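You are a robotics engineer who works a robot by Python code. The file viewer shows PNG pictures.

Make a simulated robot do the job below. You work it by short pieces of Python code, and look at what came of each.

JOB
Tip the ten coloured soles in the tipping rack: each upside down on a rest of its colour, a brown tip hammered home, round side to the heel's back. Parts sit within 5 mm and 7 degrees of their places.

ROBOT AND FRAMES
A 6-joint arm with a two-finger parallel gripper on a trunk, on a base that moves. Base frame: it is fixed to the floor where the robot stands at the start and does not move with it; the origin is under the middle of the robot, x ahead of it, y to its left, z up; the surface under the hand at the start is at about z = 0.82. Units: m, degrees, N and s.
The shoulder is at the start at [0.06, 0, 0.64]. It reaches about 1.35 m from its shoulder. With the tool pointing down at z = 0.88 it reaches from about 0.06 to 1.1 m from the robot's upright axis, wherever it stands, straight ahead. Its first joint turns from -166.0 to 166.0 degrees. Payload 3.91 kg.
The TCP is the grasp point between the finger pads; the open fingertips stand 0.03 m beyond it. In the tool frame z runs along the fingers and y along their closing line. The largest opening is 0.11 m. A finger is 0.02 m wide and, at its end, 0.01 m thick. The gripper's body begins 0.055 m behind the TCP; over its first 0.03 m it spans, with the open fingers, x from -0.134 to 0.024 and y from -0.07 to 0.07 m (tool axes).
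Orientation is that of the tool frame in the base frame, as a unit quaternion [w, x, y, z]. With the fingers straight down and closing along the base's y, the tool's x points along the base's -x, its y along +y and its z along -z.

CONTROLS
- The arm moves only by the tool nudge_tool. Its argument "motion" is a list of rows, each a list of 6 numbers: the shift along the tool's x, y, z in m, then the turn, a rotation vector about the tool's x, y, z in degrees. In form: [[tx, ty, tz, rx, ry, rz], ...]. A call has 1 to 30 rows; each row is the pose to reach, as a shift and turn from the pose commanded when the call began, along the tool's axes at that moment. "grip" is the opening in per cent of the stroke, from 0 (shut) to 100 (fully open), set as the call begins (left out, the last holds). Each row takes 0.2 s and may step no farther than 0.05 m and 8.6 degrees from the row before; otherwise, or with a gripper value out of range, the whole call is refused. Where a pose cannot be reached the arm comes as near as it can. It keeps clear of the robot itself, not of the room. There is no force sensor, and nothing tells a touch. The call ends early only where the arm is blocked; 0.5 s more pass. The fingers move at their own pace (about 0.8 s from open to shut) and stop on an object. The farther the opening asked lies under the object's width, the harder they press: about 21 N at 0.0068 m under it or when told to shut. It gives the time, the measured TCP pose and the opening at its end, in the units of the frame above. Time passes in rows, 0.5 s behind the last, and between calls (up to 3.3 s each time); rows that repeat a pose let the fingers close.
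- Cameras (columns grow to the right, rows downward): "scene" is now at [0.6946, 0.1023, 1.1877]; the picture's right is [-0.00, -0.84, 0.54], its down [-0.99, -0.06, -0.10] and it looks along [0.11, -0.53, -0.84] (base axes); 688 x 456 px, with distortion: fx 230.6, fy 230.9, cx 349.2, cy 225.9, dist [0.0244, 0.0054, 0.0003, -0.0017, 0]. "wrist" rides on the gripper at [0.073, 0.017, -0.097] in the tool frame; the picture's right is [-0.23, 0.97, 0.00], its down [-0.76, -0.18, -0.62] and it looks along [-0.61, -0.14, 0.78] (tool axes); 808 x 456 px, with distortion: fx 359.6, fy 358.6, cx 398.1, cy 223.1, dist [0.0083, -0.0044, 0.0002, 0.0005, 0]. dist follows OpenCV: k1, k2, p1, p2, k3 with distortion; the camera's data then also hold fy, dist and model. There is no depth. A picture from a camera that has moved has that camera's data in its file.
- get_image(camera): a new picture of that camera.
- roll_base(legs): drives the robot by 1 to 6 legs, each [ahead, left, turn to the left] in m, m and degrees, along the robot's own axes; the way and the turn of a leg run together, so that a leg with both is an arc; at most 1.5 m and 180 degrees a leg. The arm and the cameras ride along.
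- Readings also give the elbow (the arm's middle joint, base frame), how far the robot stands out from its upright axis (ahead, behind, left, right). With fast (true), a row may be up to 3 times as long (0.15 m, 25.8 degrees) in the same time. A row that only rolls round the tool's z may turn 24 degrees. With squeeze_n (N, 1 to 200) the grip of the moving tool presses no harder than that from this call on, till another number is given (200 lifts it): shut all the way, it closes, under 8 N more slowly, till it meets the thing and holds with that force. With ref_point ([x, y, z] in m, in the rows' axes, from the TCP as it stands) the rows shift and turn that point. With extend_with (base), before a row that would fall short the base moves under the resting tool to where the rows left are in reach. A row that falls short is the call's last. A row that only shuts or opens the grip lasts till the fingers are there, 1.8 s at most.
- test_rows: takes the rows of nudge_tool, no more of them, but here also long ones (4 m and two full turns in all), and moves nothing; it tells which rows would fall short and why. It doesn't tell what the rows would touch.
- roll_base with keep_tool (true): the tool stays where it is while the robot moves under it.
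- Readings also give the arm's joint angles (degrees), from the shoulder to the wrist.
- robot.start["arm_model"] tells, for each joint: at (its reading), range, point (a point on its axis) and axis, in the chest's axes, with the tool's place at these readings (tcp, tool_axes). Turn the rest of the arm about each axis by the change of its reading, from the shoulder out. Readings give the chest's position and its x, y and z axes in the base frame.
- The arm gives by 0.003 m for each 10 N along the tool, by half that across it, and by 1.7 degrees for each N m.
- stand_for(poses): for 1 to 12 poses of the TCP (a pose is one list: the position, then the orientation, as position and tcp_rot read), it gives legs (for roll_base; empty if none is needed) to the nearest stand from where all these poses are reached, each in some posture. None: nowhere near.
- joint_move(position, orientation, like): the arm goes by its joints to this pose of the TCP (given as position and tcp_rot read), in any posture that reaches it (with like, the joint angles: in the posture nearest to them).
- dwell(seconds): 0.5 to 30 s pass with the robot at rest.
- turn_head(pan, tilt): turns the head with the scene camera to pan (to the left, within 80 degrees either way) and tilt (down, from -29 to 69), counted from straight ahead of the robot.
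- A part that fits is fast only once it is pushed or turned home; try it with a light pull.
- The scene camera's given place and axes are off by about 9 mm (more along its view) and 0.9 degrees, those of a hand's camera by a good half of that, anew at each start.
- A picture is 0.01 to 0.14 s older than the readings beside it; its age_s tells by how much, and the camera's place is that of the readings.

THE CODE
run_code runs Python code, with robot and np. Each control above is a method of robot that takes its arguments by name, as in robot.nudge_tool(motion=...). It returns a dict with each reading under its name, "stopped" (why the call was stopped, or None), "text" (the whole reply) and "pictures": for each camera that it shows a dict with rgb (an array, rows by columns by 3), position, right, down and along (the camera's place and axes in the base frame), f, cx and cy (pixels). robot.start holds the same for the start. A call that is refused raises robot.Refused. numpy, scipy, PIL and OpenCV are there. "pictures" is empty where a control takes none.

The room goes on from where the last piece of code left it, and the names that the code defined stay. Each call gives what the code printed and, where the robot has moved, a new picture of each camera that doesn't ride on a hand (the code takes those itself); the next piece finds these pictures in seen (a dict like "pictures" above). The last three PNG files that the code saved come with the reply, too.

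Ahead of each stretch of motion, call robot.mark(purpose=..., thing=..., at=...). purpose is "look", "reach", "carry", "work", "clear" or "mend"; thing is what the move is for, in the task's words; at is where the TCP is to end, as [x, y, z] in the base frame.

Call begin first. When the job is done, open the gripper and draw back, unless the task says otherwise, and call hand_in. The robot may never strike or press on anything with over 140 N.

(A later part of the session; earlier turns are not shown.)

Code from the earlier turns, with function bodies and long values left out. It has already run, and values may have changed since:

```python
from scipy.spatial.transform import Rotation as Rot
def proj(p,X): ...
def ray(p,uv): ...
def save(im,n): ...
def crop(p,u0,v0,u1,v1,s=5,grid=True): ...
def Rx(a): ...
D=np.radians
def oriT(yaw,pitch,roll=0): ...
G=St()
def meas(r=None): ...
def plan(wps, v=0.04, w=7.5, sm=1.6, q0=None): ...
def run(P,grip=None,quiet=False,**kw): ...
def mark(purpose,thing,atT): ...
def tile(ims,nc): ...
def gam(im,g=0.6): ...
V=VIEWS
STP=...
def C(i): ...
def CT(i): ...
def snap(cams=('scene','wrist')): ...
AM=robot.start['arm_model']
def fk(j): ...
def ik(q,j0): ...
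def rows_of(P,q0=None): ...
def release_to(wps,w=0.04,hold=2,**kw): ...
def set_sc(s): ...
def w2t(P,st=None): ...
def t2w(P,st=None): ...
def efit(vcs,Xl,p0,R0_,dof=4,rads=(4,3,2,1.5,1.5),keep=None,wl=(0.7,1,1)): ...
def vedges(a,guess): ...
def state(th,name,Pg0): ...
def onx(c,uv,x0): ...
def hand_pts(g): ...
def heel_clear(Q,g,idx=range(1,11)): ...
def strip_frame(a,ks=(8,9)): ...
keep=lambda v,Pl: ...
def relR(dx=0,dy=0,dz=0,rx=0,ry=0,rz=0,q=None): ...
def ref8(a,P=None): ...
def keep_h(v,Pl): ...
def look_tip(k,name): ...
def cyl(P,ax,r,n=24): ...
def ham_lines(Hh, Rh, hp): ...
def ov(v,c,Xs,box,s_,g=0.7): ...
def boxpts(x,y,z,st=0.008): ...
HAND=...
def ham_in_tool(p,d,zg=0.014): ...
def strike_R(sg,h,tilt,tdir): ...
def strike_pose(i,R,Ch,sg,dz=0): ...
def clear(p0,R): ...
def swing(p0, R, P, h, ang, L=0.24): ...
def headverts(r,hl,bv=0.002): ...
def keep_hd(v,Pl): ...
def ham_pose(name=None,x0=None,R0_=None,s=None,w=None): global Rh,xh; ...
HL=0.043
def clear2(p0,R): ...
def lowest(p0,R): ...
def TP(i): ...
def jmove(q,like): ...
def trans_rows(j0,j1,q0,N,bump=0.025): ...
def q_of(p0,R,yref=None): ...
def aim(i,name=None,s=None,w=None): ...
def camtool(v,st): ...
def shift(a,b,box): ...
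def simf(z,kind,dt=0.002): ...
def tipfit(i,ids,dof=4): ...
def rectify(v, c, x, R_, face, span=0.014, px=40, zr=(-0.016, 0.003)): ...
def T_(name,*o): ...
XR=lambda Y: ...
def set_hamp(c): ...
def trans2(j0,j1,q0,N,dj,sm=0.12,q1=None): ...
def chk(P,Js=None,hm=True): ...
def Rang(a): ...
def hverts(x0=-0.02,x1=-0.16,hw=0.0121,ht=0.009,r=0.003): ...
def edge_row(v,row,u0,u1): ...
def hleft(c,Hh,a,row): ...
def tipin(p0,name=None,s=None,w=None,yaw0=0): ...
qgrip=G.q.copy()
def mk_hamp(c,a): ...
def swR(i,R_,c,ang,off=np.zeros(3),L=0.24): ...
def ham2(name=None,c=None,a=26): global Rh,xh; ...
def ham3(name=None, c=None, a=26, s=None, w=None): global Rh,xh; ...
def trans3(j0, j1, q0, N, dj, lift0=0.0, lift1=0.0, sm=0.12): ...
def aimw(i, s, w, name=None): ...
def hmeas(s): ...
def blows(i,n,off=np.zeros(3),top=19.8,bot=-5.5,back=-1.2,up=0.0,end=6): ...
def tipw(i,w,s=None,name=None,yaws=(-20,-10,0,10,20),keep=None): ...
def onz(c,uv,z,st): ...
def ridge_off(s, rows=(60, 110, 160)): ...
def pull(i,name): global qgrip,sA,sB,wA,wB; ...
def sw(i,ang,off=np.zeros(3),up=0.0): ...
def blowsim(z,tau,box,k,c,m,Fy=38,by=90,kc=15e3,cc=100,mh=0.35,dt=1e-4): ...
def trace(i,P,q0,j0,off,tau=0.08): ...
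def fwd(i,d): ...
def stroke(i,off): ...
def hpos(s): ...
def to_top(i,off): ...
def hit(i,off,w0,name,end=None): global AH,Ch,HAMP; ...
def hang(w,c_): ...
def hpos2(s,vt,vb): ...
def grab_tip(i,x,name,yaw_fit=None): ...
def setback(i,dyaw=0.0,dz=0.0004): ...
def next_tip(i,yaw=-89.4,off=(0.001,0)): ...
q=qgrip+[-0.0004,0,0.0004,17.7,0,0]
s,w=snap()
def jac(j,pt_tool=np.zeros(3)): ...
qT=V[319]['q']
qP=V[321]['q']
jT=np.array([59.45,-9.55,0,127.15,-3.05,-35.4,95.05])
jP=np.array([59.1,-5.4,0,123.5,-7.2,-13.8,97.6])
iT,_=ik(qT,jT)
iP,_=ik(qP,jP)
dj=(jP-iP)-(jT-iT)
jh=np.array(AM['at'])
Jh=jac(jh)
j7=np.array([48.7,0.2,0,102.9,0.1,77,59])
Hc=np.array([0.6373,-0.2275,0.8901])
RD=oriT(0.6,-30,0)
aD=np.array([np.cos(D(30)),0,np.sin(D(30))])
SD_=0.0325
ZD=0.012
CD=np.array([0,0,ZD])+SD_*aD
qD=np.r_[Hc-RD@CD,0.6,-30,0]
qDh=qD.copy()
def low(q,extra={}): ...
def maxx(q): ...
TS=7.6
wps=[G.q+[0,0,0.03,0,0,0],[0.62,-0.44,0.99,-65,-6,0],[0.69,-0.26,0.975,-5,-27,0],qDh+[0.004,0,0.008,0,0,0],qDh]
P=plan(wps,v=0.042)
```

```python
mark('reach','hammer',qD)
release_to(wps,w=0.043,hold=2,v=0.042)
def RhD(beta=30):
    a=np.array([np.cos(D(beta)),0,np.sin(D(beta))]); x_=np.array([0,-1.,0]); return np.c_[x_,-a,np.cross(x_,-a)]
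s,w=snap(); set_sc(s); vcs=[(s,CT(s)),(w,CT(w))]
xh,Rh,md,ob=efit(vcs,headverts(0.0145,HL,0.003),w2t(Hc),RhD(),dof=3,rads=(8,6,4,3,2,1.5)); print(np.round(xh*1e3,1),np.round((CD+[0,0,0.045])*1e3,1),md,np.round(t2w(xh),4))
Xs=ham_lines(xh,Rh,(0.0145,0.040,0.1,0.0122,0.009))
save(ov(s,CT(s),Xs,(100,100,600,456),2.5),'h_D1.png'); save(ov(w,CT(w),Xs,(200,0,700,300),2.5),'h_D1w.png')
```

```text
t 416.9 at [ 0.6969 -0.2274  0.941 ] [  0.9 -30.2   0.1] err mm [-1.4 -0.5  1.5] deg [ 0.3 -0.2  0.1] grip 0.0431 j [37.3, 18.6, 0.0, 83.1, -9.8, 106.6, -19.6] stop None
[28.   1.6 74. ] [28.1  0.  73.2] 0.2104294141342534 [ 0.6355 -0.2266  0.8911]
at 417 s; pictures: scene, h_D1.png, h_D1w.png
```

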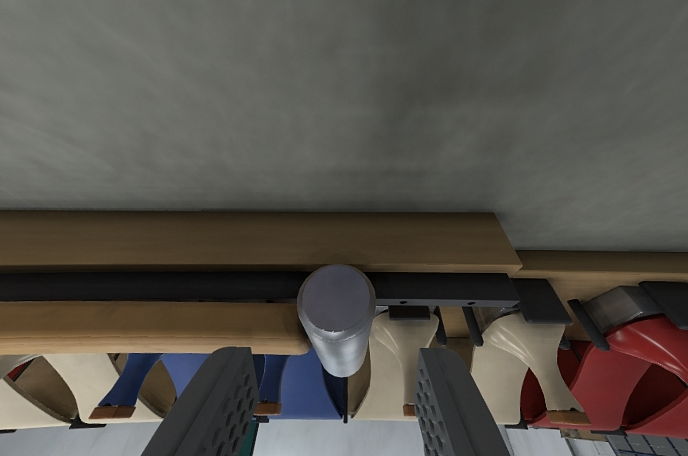

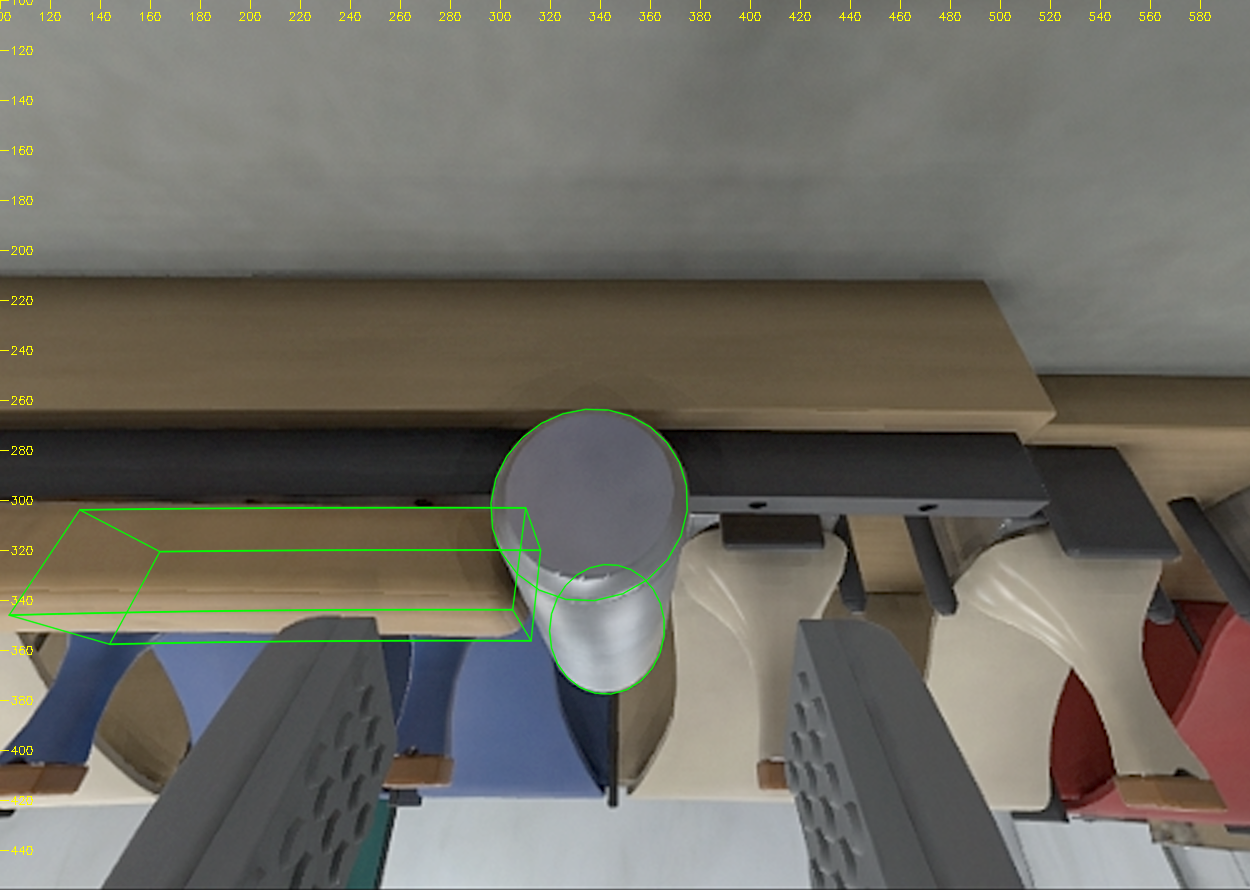

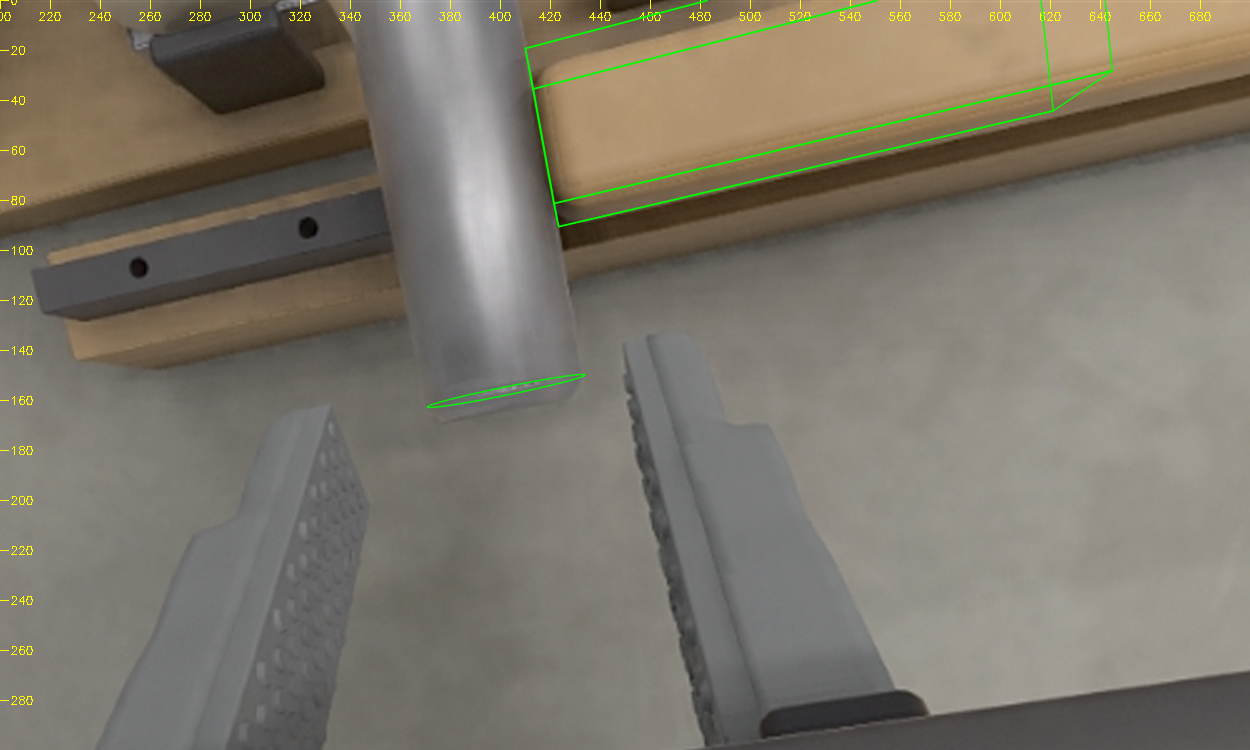

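```python
import inspect
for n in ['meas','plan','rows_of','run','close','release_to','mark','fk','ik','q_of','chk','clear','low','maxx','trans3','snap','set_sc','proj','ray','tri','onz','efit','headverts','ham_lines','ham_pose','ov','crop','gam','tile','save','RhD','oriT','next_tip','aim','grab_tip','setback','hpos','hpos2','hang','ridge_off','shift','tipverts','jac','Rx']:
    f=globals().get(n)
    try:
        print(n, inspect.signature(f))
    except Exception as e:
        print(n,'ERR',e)
print(G.q)
print(qD, CD, xh)
```

```text
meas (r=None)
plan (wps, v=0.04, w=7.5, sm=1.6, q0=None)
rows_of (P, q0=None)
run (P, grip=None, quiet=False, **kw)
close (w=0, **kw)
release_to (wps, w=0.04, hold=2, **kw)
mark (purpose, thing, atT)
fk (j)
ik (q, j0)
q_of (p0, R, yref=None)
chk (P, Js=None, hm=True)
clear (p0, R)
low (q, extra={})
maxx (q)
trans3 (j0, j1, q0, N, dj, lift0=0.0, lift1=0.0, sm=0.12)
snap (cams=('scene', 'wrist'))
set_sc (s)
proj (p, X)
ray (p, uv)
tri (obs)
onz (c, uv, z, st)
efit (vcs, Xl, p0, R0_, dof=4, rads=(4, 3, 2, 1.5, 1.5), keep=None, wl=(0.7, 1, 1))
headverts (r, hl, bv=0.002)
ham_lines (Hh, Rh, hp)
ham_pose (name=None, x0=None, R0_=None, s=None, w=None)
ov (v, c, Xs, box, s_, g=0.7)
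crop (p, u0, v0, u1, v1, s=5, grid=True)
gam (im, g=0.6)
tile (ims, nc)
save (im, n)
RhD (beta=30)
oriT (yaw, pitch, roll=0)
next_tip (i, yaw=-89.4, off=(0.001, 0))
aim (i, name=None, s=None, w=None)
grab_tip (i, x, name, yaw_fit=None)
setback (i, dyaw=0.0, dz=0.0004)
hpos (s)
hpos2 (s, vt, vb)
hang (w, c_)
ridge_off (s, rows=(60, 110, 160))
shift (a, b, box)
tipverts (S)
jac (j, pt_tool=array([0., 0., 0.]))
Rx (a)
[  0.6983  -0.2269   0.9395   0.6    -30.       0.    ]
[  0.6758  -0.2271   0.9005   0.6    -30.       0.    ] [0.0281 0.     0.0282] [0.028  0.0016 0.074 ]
at 417 s; pictures: none, as the robot has not moved
```

```python
s=snap(); set_sc(s)
print(type(s), s.keys() if hasattr(s,'keys') else len(s))
from PIL import Image
for k in s:
    try:
        print(k, type(s[k]), s[k].keys() if hasattr(s[k],'keys') else '')
    except Exception as e: print(e)
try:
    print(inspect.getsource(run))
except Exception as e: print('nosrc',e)
import dis
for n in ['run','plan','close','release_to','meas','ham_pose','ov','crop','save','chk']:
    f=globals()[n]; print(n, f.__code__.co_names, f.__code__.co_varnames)
```

```text
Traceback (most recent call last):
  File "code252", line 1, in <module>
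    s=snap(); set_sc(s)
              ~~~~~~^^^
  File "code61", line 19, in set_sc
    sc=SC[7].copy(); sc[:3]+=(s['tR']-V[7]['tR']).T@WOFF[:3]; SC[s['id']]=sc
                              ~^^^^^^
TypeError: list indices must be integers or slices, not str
at 417 s; pictures: none, as the robot has not moved
```

```python
import dis
sc,wr=s; set_sc(sc)
save(gam(crop(sc,0,0,688,456,2,False),0.7),'n1_scene.png')
save(gam(crop(wr,0,0,808,456,1.8,False),0.7),'n1_wrist.png')
r=ham_pose('n1_fit.png',s=sc,w=wr)
print(r)
print(sc['head'])
```

```text
411 hammer head [28.2  1.7 74. ] -0.3 0.17 axis [-0.866 -0.004 -0.5  ]
({'position': array([ 0.7729, -0.2263,  0.9247]), 'right': array([ 0.0141, -0.9999, -0.0014]), 'down': array([-0.6392, -0.0101,  0.7689]), 'along': array([-0.7689, -0.0099, -0.6393]), 'f': 230.6, 'cx': 349.2, 'cy': 225.9, 'fy': 230.9, 'dist': array([ 0.0244,  0.0054,  0.0003, -0.0017,  0.    ]), 'model': 'radial', 'age_s': 0.03, 'rgb': array([[[116, 119, 112],
        [118, 119, 113],
        [118, 119, 112],
        ...,
        [ 85,  86,  83],
        [ 85,  87,  84],
        [ 84,  87,  83]],

       [[117, 120, 113],
        [118, 120, 113],
        [119, 121, 114],
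        ...,
        [ 86,  88,  84],
        [ 84,  87,  83],
        [ 86,  89,  84]],

       [[115, 118, 112],
        [118, 120, 114],
        [118, 120, 114],
        ...,
        [ 86,  89,  84],
        [ 86,  89,  84],
        [ 85,  89,  84]],

       ...,

       [[131, 136, 140],
        [131, 136, 140],
        [132, 137, 140],
        ...,
        [ 74,  77,  78],
        [ 73,  77,  78],
        [ 73,  76,  78]],

       [[132, 137, 141],
        [130, 135, 138],
        [131, 136, 139],
        ...,
        [ 72,  76,  76],
        [ 73,  77,  78],
        [ 74,  78,  79]],

       [[131, 136, 139],
        [132, 137, 140],
        [131, 136, 139],
        ...,
        [ 73,  76,  76],
        [ 73,  77,  77],
        [ 73,  77,  77]]], shape=(456, 688, 3), dtype=uint8), 'cam': 'scene', 'tp': array([ 0.6969, -0.2274,  0.941 ]), 'tR': array([[-0.8641, -0.0148, -0.503 ],
       [-0.0137,  0.9999, -0.0058],
       [ 0.503 ,  0.0019, -0.8643]]), 'grip': 0.0431, 'head': [0.0, 20.1], 'q': array([  0.6983,  -0.2269,   0.9395,   0.6   , -30.    ,   0.    ]), 'id': 411, 'st': 204, ('lab', 0.6): array([[[49.5953, -2.255 ,  3.3966],
        [49.693 , -1.891 ,  3.3798],
        [49.7972, -1.8448,  3.563 ],
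        ...,
        [36.5377, -1.3703,  1.811 ],
        [36.5785, -1.6095,  1.7231],
        [36.6811, -1.909 ,  1.9389]],

       [[49.6919, -2.32  ,  3.3729],
        [49.8502, -2.0844,  3.4179],
        [49.9952, -2.0227,  3.434 ],
        ...,
        [36.8544, -1.7639,  2.1032],
        [36.7597, -1.9302,  2.0236],
        [36.9655, -2.1337,  2.2197]],

       [[49.4037, -2.284 ,  3.0145],
        [49.7718, -2.095 ,  3.0784],
        [49.9141, -2.0904,  3.1302],
        ...,
        [37.2445, -2.1862,  2.4682],
        [37.1941, -2.2183,  2.3869],
        [37.2353, -2.412 ,  2.372 ]],

       ...,

       [[56.4508, -1.0093, -2.7185],
        [56.4653, -1.063 , -2.6063],
        [56.709 , -1.2576, -2.3088],
        ...,
        [32.2464, -1.1728, -0.888 ],
        [32.2155, -1.2406, -1.1521],
        [32.1151, -1.0142, -1.3868]],

       [[56.5041, -1.0715, -2.546 ],
        [56.3139, -1.1491, -2.3575],
        [56.5166, -1.2307, -2.1654],
        ...,
        [32.0241, -1.372 , -0.624 ],
        [32.2855, -1.3797, -0.9796],
        [32.4583, -1.3259, -1.0906]],

       [[56.5132, -1.1506, -2.3399],
        [56.4913, -1.1838, -2.2522],
        [56.5279, -1.2323, -2.1317],
        ...,
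        [32.0212, -1.3648, -0.3666],
        [32.2517, -1.4709, -0.6959],
        [32.3826, -1.5014, -0.7465]]], shape=(456, 688, 3), dtype=float32)}, {'position': array([ 0.6829, -0.2115,  1.0625]), 'right': array([ 0.1842,  0.9763, -0.1138]), 'down': array([ 0.9741, -0.1659,  0.1536]), 'along': array([ 0.1311, -0.1391, -0.9816]), 'f': 359.6, 'cx': 398.1, 'cy': 223.1, 'fy': 358.6, 'dist': array([ 0.0083, -0.0044,  0.0002,  0.0005,  0.    ]), 'model': 'radial', 'age_s': 0.027, 'rgb': array([[[ 52,  36,  29],
        [ 55,  43,  34],
        [ 58,  47,  38],
        ...,
        [128,  97,  67],
        [126,  96,  68],
        [124,  96,  67]],

       [[ 45,  32,  26],
        [ 56,  45,  38],
        [ 57,  46,  38],
        ...,
        [120,  91,  64],
        [120,  92,  65],
        [119,  92,  65]],

       [[ 51,  44,  39],
        [ 54,  47,  41],
        [ 55,  47,  41],
        ...,
        [119,  91,  66],
        [119,  93,  68],
        [118,  93,  68]],

       ...,

       [[ 49,  47,  47],
        [ 47,  45,  44],
        [ 47,  45,  44],
        ...,
        [ 54, 110, 111],
        [ 53, 109, 110],
        [ 53, 110, 110]],

       [[ 48,  46,  46],
        [ 50,  48,  47],
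        [ 48,  46,  46],
        ...,
        [ 53, 109, 110],
        [ 53, 109, 110],
        [ 54, 111, 111]],

       [[ 50,  48,  48],
        [ 48,  46,  46],
        [ 50,  47,  48],
        ...,
        [ 54, 111, 111],
        [ 53, 110, 110],
        [ 54, 110, 110]]], shape=(456, 808, 3), dtype=uint8), 'cam': 'wrist', 'tp': array([ 0.6969, -0.2274,  0.941 ]), 'tR': array([[-0.8641, -0.0148, -0.503 ],
       [-0.0137,  0.9999, -0.0058],
       [ 0.503 ,  0.0019, -0.8643]]), 'grip': 0.0431, 'head': [0.0, 20.1], 'q': array([  0.6983,  -0.2269,   0.9395,   0.6   , -30.    ,   0.    ]), 'id': 412, 'st': 204, ('lab', 0.6): array([[[ 16.378 ,   5.302 ,   7.3241],
        [ 18.4388,   4.1539,   7.4017],
        [ 19.9948,   3.3877,   7.4975],
        ...,
        [ 42.6851,   8.4197,  21.2472],
        [ 42.3638,   8.0771,  20.5606],
        [ 42.2092,   7.5536,  20.4296]],

       [[ 16.3108,   4.4393,   6.3781],
        [ 18.6742,   3.6969,   6.4776],
        [ 19.9684,   3.2737,   6.8291],
        ...,
        [ 41.4327,   8.0725,  20.1911],
        [ 41.4088,   7.6338,  19.7938],
        [ 41.3713,   7.2678,  19.6654]],

       [[ 17.7441,   2.4576,   4.5892],
        [ 18.6422,   2.3537,   4.7864],
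        [ 19.3738,   2.4865,   5.1694],
        ...,
        [ 41.0344,   7.5828,  18.9225],
        [ 41.1749,   7.1148,  18.5704],
        [ 41.2122,   6.7717,  18.4686]],

       ...,

       [[ 19.2554,   0.9315,   0.496 ],
        [ 19.014 ,   0.7758,   0.8565],
        [ 18.8608,   0.7581,   0.9232],
        ...,
        [ 42.5406, -17.9974,  -6.1316],
        [ 42.36  , -18.0225,  -6.1192],
        [ 42.5187, -18.2423,  -5.9341]],

       [[ 19.3936,   0.8657,   0.5053],
        [ 19.4545,   0.8144,   0.6905],
        [ 19.1866,   0.9743,   0.3689],
        ...,
        [ 42.4912, -18.0362,  -6.1242],
        [ 42.5026, -18.1017,  -6.0569],
        [ 42.7491, -18.3181,  -5.8555]],

       [[ 19.5767,   0.8912,   0.3979],
        [ 19.4342,   0.9472,   0.4191],
        [ 19.4409,   1.2381,   0.0541],
        ...,
        [ 42.7715, -18.3184,  -5.8888],
        [ 42.6422, -18.3104,  -5.8504],
        [ 42.7303, -18.3263,  -5.7494]]], shape=(456, 808, 3), dtype=float32)})
[0.0, 20.1]
at 417 s; pictures: n1_scene.png, n1_wrist.png, n1_fit.png
```

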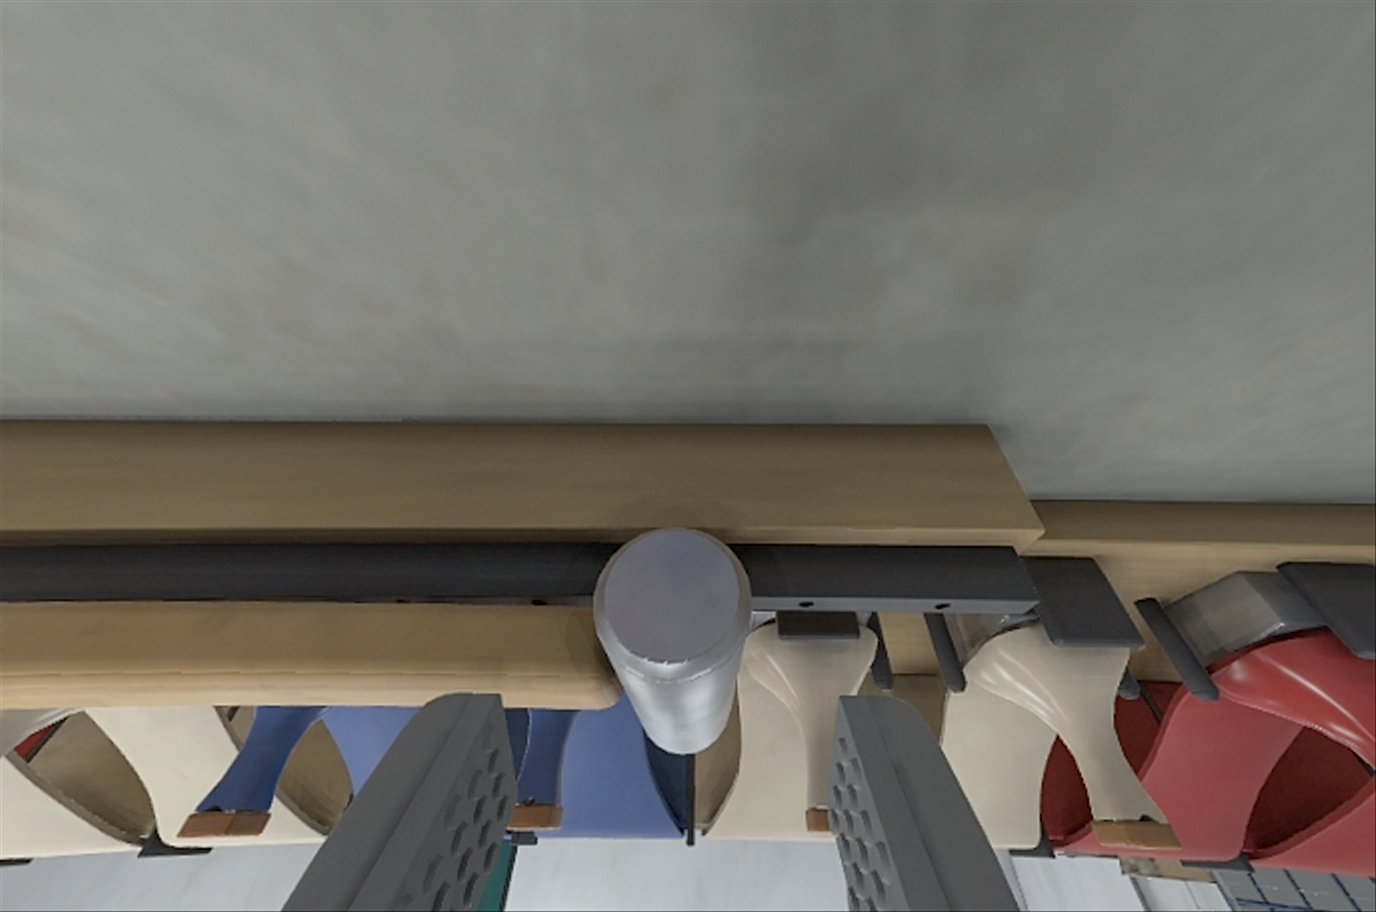

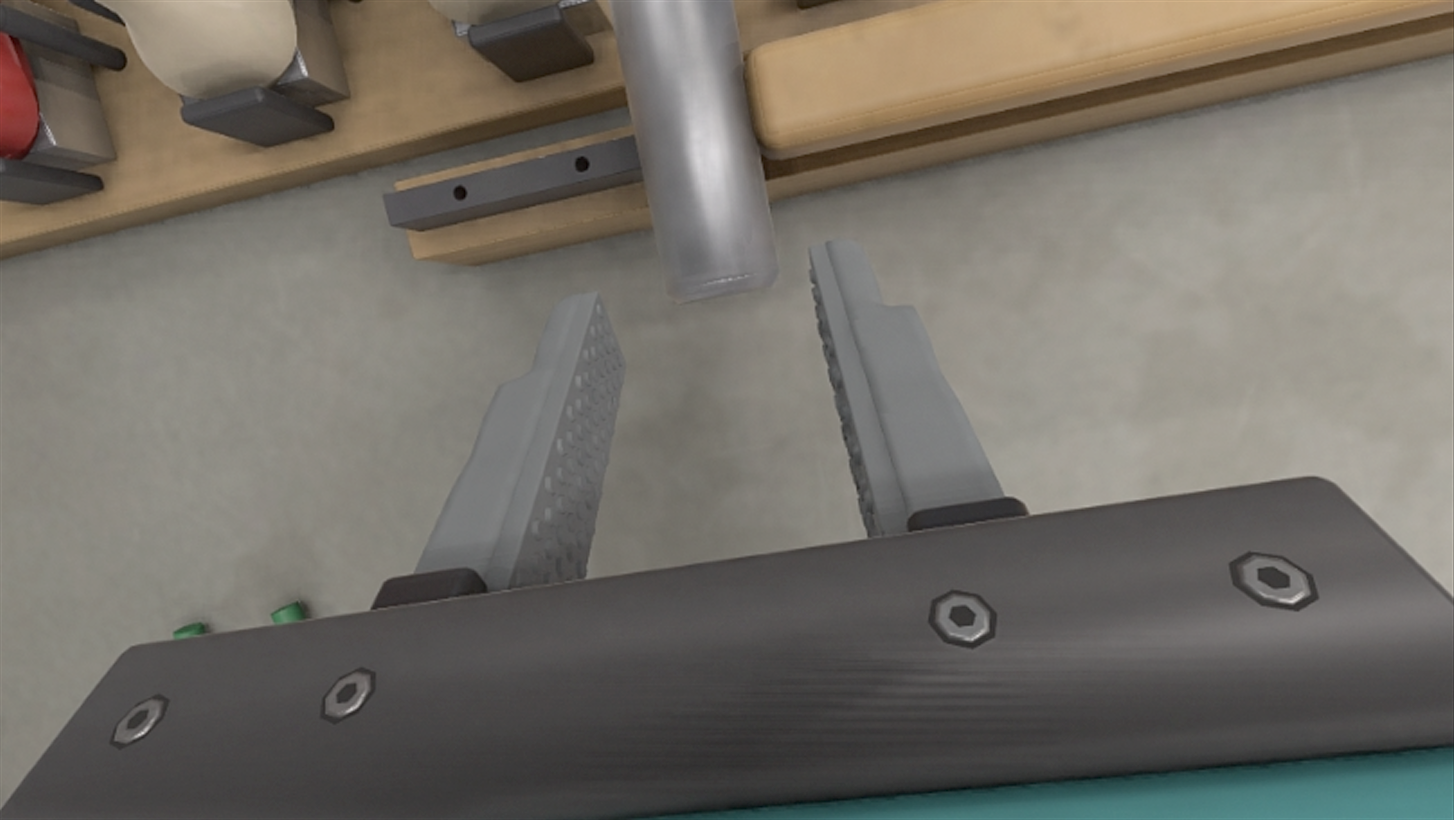

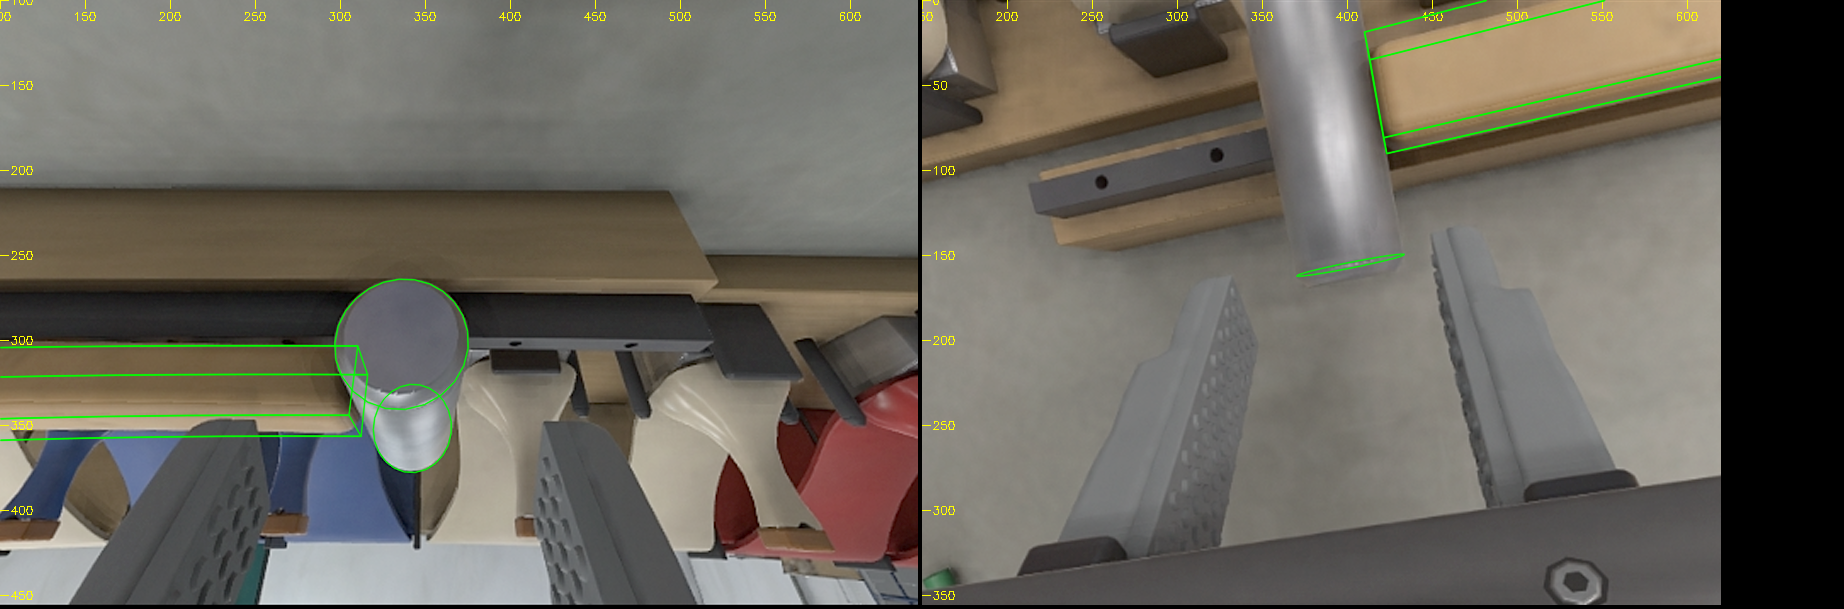

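```python
R=oriT(*G.q[3:])
q1=G.q.copy(); q1[:3]+=R@np.array([0.0003,0.0015,0.0455])
print(q1, low(q1))
mark('reach','hammer',q1[:3])
P=plan([q1],v=0.02)
print(len(P))
run(np.r_[P,[q1]])
sc,wr=snap(); set_sc(sc)
xh=np.array([0.028,0.0,0.0285])
r=ham_pose('n2_fit.png',s=sc,w=wr)
print(meas()[0])
```

```text
[  0.6753  -0.2256   0.9002   0.6    -30.       0.    ] {'fing': 0.869, 'body': 0.936, 'neck': 0.953, 'wrist': 1.014, 'head': 0.867, 'wcam': 0.99}
4
t 418.1 at [ 0.6734 -0.2253  0.901 ] [  0.8 -30.2   0.1] err mm [-1.8  0.3  0.8] deg [ 0.2 -0.2  0.1] grip 0.0431 j [37.7, 17.0, 0.0, 89.5, -9.7, 101.8, -19.0] stop None
413 hammer head [28.  -1.4 28.1] 0.0 0.19 axis [-0.866 -0.004 -0.5  ]
[ 0.6734 -0.2253  0.901 ]
at 418 s; pictures: scene, n2_fit.png
```

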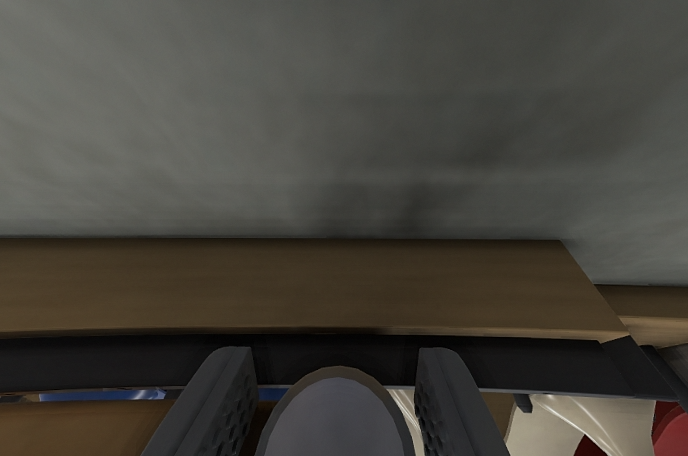

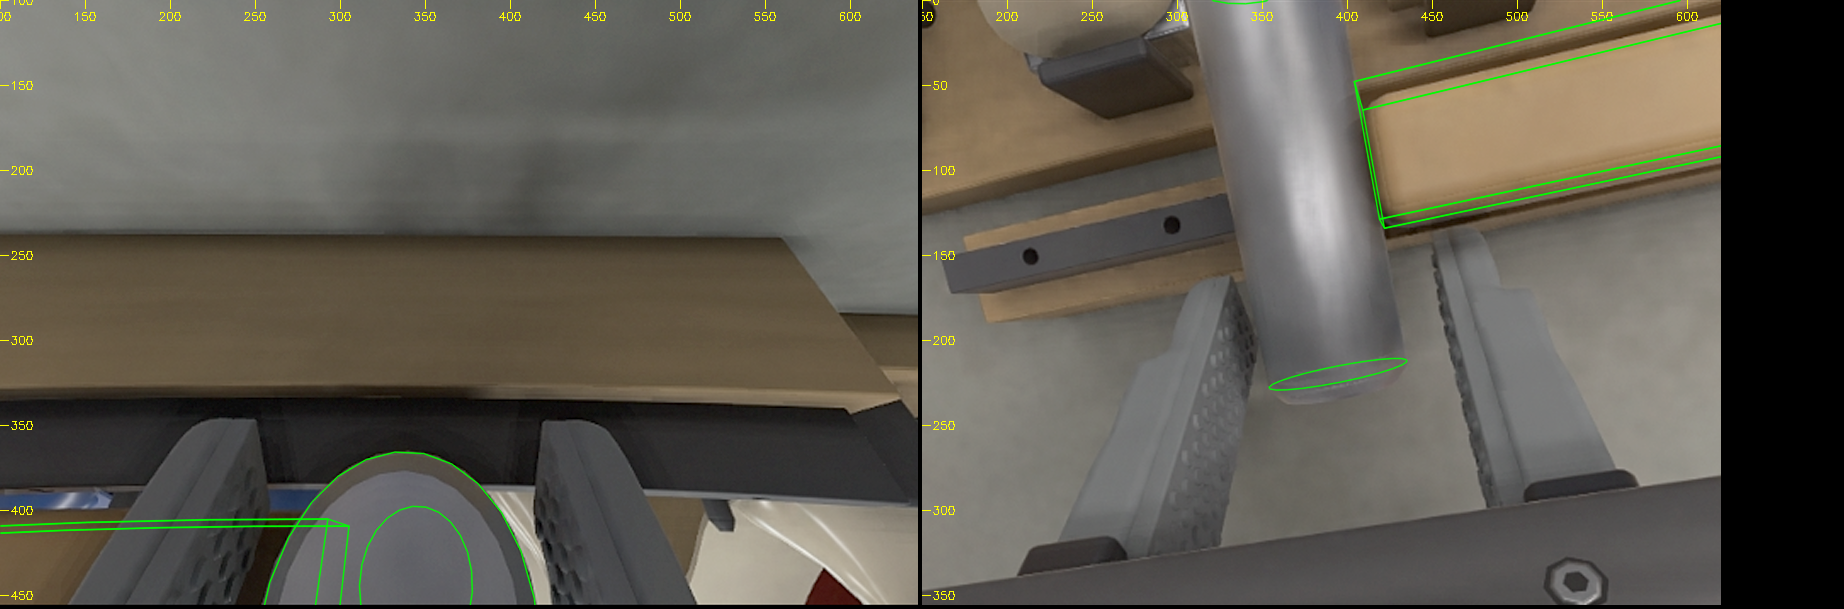

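```python
q1=G.q.copy(); q1[1]-=0.001
run([q1,q1,q1,q1],grip=0)
sc,wr=snap(); set_sc(sc)
r=ham_pose('n3_fit.png',s=sc,w=wr)
print(xh)
Rend=Rx(-D(7.6))@oriT(0.6,60,0)
pend=np.array([0.85,-0.32,0.864])-Rend@xh
qend=q_of(pend,Rend)
print(qend, low(qend), maxx(qend))
print(G.last.keys())
```

```text
t 419.2 at [ 0.6733 -0.2258  0.8999] [  0.8 -30.1   0.1] err mm [-2.   0.8 -0.3] deg [ 0.2 -0.1  0.1] grip 0.0284 j [37.8, 17.1, 0.0, 89.4, -9.7, 101.7, -19.2] stop None
415 hammer head [30.7 -0.2 29.7] -1.8 0.45 axis [-0.865 -0.035 -0.5  ]
[ 0.0307 -0.0002  0.0297 -1.7838]
Traceback (most recent call last):
  File "code256", line 7, in <module>
    pend=np.array([0.85,-0.32,0.864])-Rend@xh
                                      ~~~~^~~
ValueError: matmul: Input operand 1 has a mismatch in its core dimension 0, with gufunc signature (n?,k),(k,m?)->(n?,m?) (size 4 is different from 3)
at 419 s; pictures: scene, n3_fit.png
```

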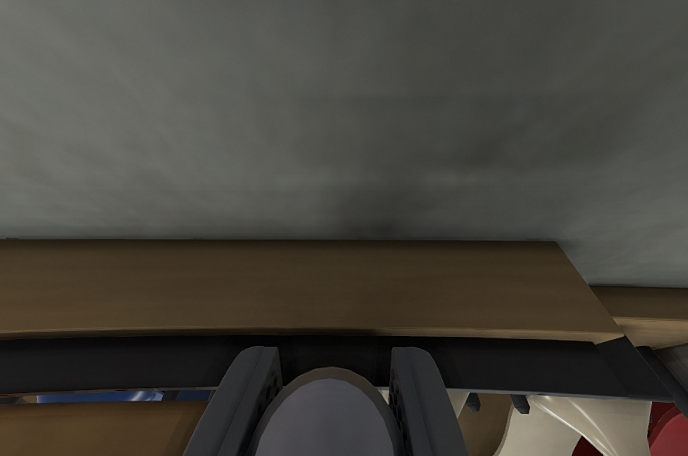

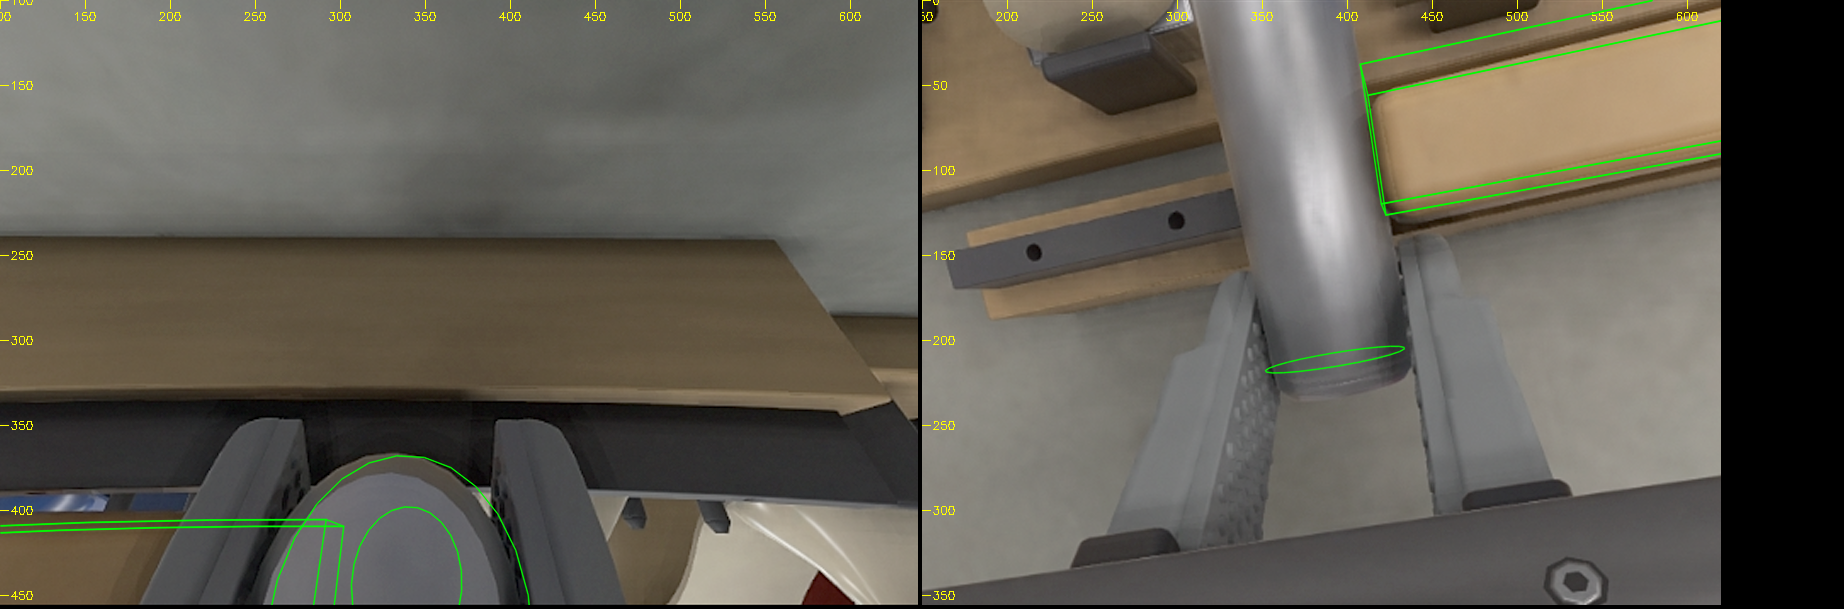

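```python
xh=np.array([0.0285,0.0,0.0285])
Rend=Rx(-D(7.6))@oriT(0.6,60,0)
pend=np.array([0.85,-0.32,0.864])-Rend@xh
qend=q_of(pend,Rend)
print(qend, low(qend), maxx(qend))
print(RhD())
w412=V[412]
for uv in [(105,350),(160,338)]:
    print(onz(C(412),uv,0.83,w412['st']))
# find earlier views that see the standing area
best=[]
for i,v in enumerate(V):
    try:
        c=C(i)
        pts=np.array([t2w(np.array(p),STP[v['st']]) if False else p for p in [[0.85,-0.32,0.82],[0.85,-0.06,0.82]]])
        uv=proj(v,pts)
        if (uv[:,0]>20).all() and (uv[:,0]<v['rgb'].shape[1]-20).all() and (uv[:,1]>20).all() and (uv[:,1]<436).all():
            best.append((i,v['cam'],np.round(v['position'],2).tolist()))
    except Exception as e: pass
print(best[-25:])
```

```text
[  0.8396  -0.315    0.9026  13.4669  59.0621 -14.9064] {'fing': 0.875, 'body': 0.902, 'neck': 0.908, 'wrist': 0.94, 'head': 0.941, 'wcam': 0.846} 0.873
[[ 0.    -0.866  0.5  ]
 [-1.    -0.     0.   ]
 [ 0.    -0.5   -0.866]]
[-0.3407 -0.9635  0.83  ]
[-0.3357 -0.8757  0.83  ]
[(120, 'wrist', [0.76, 0.15, 1.03]), (122, 'wrist', [0.77, 0.14, 0.96]), (124, 'wrist', [0.77, 0.14, 0.96]), (126, 'wrist', [0.77, 0.14, 1.03]), (132, 'wrist', [0.56, 0.05, 1.04]), (134, 'wrist', [0.56, 0.04, 1.0]), (136, 'wrist', [0.56, 0.04, 1.06]), (156, 'wrist', [0.49, 0.2, 1.06]), (158, 'wrist', [0.49, 0.2, 1.06]), (160, 'wrist', [0.49, 0.2, 1.06]), (162, 'wrist', [0.5, 0.2, 1.05]), (164, 'wrist', [0.56, -0.03, 1.02]), (166, 'wrist', [0.56, -0.03, 1.0]), (168, 'wrist', [0.5, 0.11, 1.06]), (170, 'wrist', [0.5, 0.11, 1.06]), (172, 'wrist', [0.5, 0.11, 1.06]), (174, 'wrist', [0.5, 0.11, 1.05]), (190, 'wrist', [0.5, -0.07, 1.06]), (192, 'wrist', [0.5, -0.07, 1.06]), (194, 'wrist', [0.5, -0.07, 1.05]), (196, 'wrist', [0.56, -0.14, 1.02]), (198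, 'wrist', [0.56, -0.14, 1.01]), (216, 'wrist', [0.54, -0.14, 0.99]), (410, 'wrist', [0.68, -0.21, 1.06]), (412, 'wrist', [0.68, -0.21, 1.06])]
at 419 s; pictures: none, as the robot has not moved
```

```python
def onzT(v,uv,z):
    d=ray(v,uv).reshape(-1,3)[0]; p=v['position']; return p+d*(z-p[2])/d[2]
for uv in [(105,350),(160,338)]: print(onzT(V[412],uv,0.83))
rect=np.array([[0.835,-0.335,0.82],[0.865,-0.335,0.82],[0.865,-0.06,0.82],[0.835,-0.06,0.82]])
ims=[]
for i in [216,198,412]:
    ims.append(ov(V[i],V[i],[rect],(0,0,808,456),1.1))
save(tile(ims,2),'n4.png')
```

```text
[ 0.7733 -0.4875  0.83  ]
[ 0.7698 -0.4385  0.83  ]
at 419 s; pictures: n4.png
```

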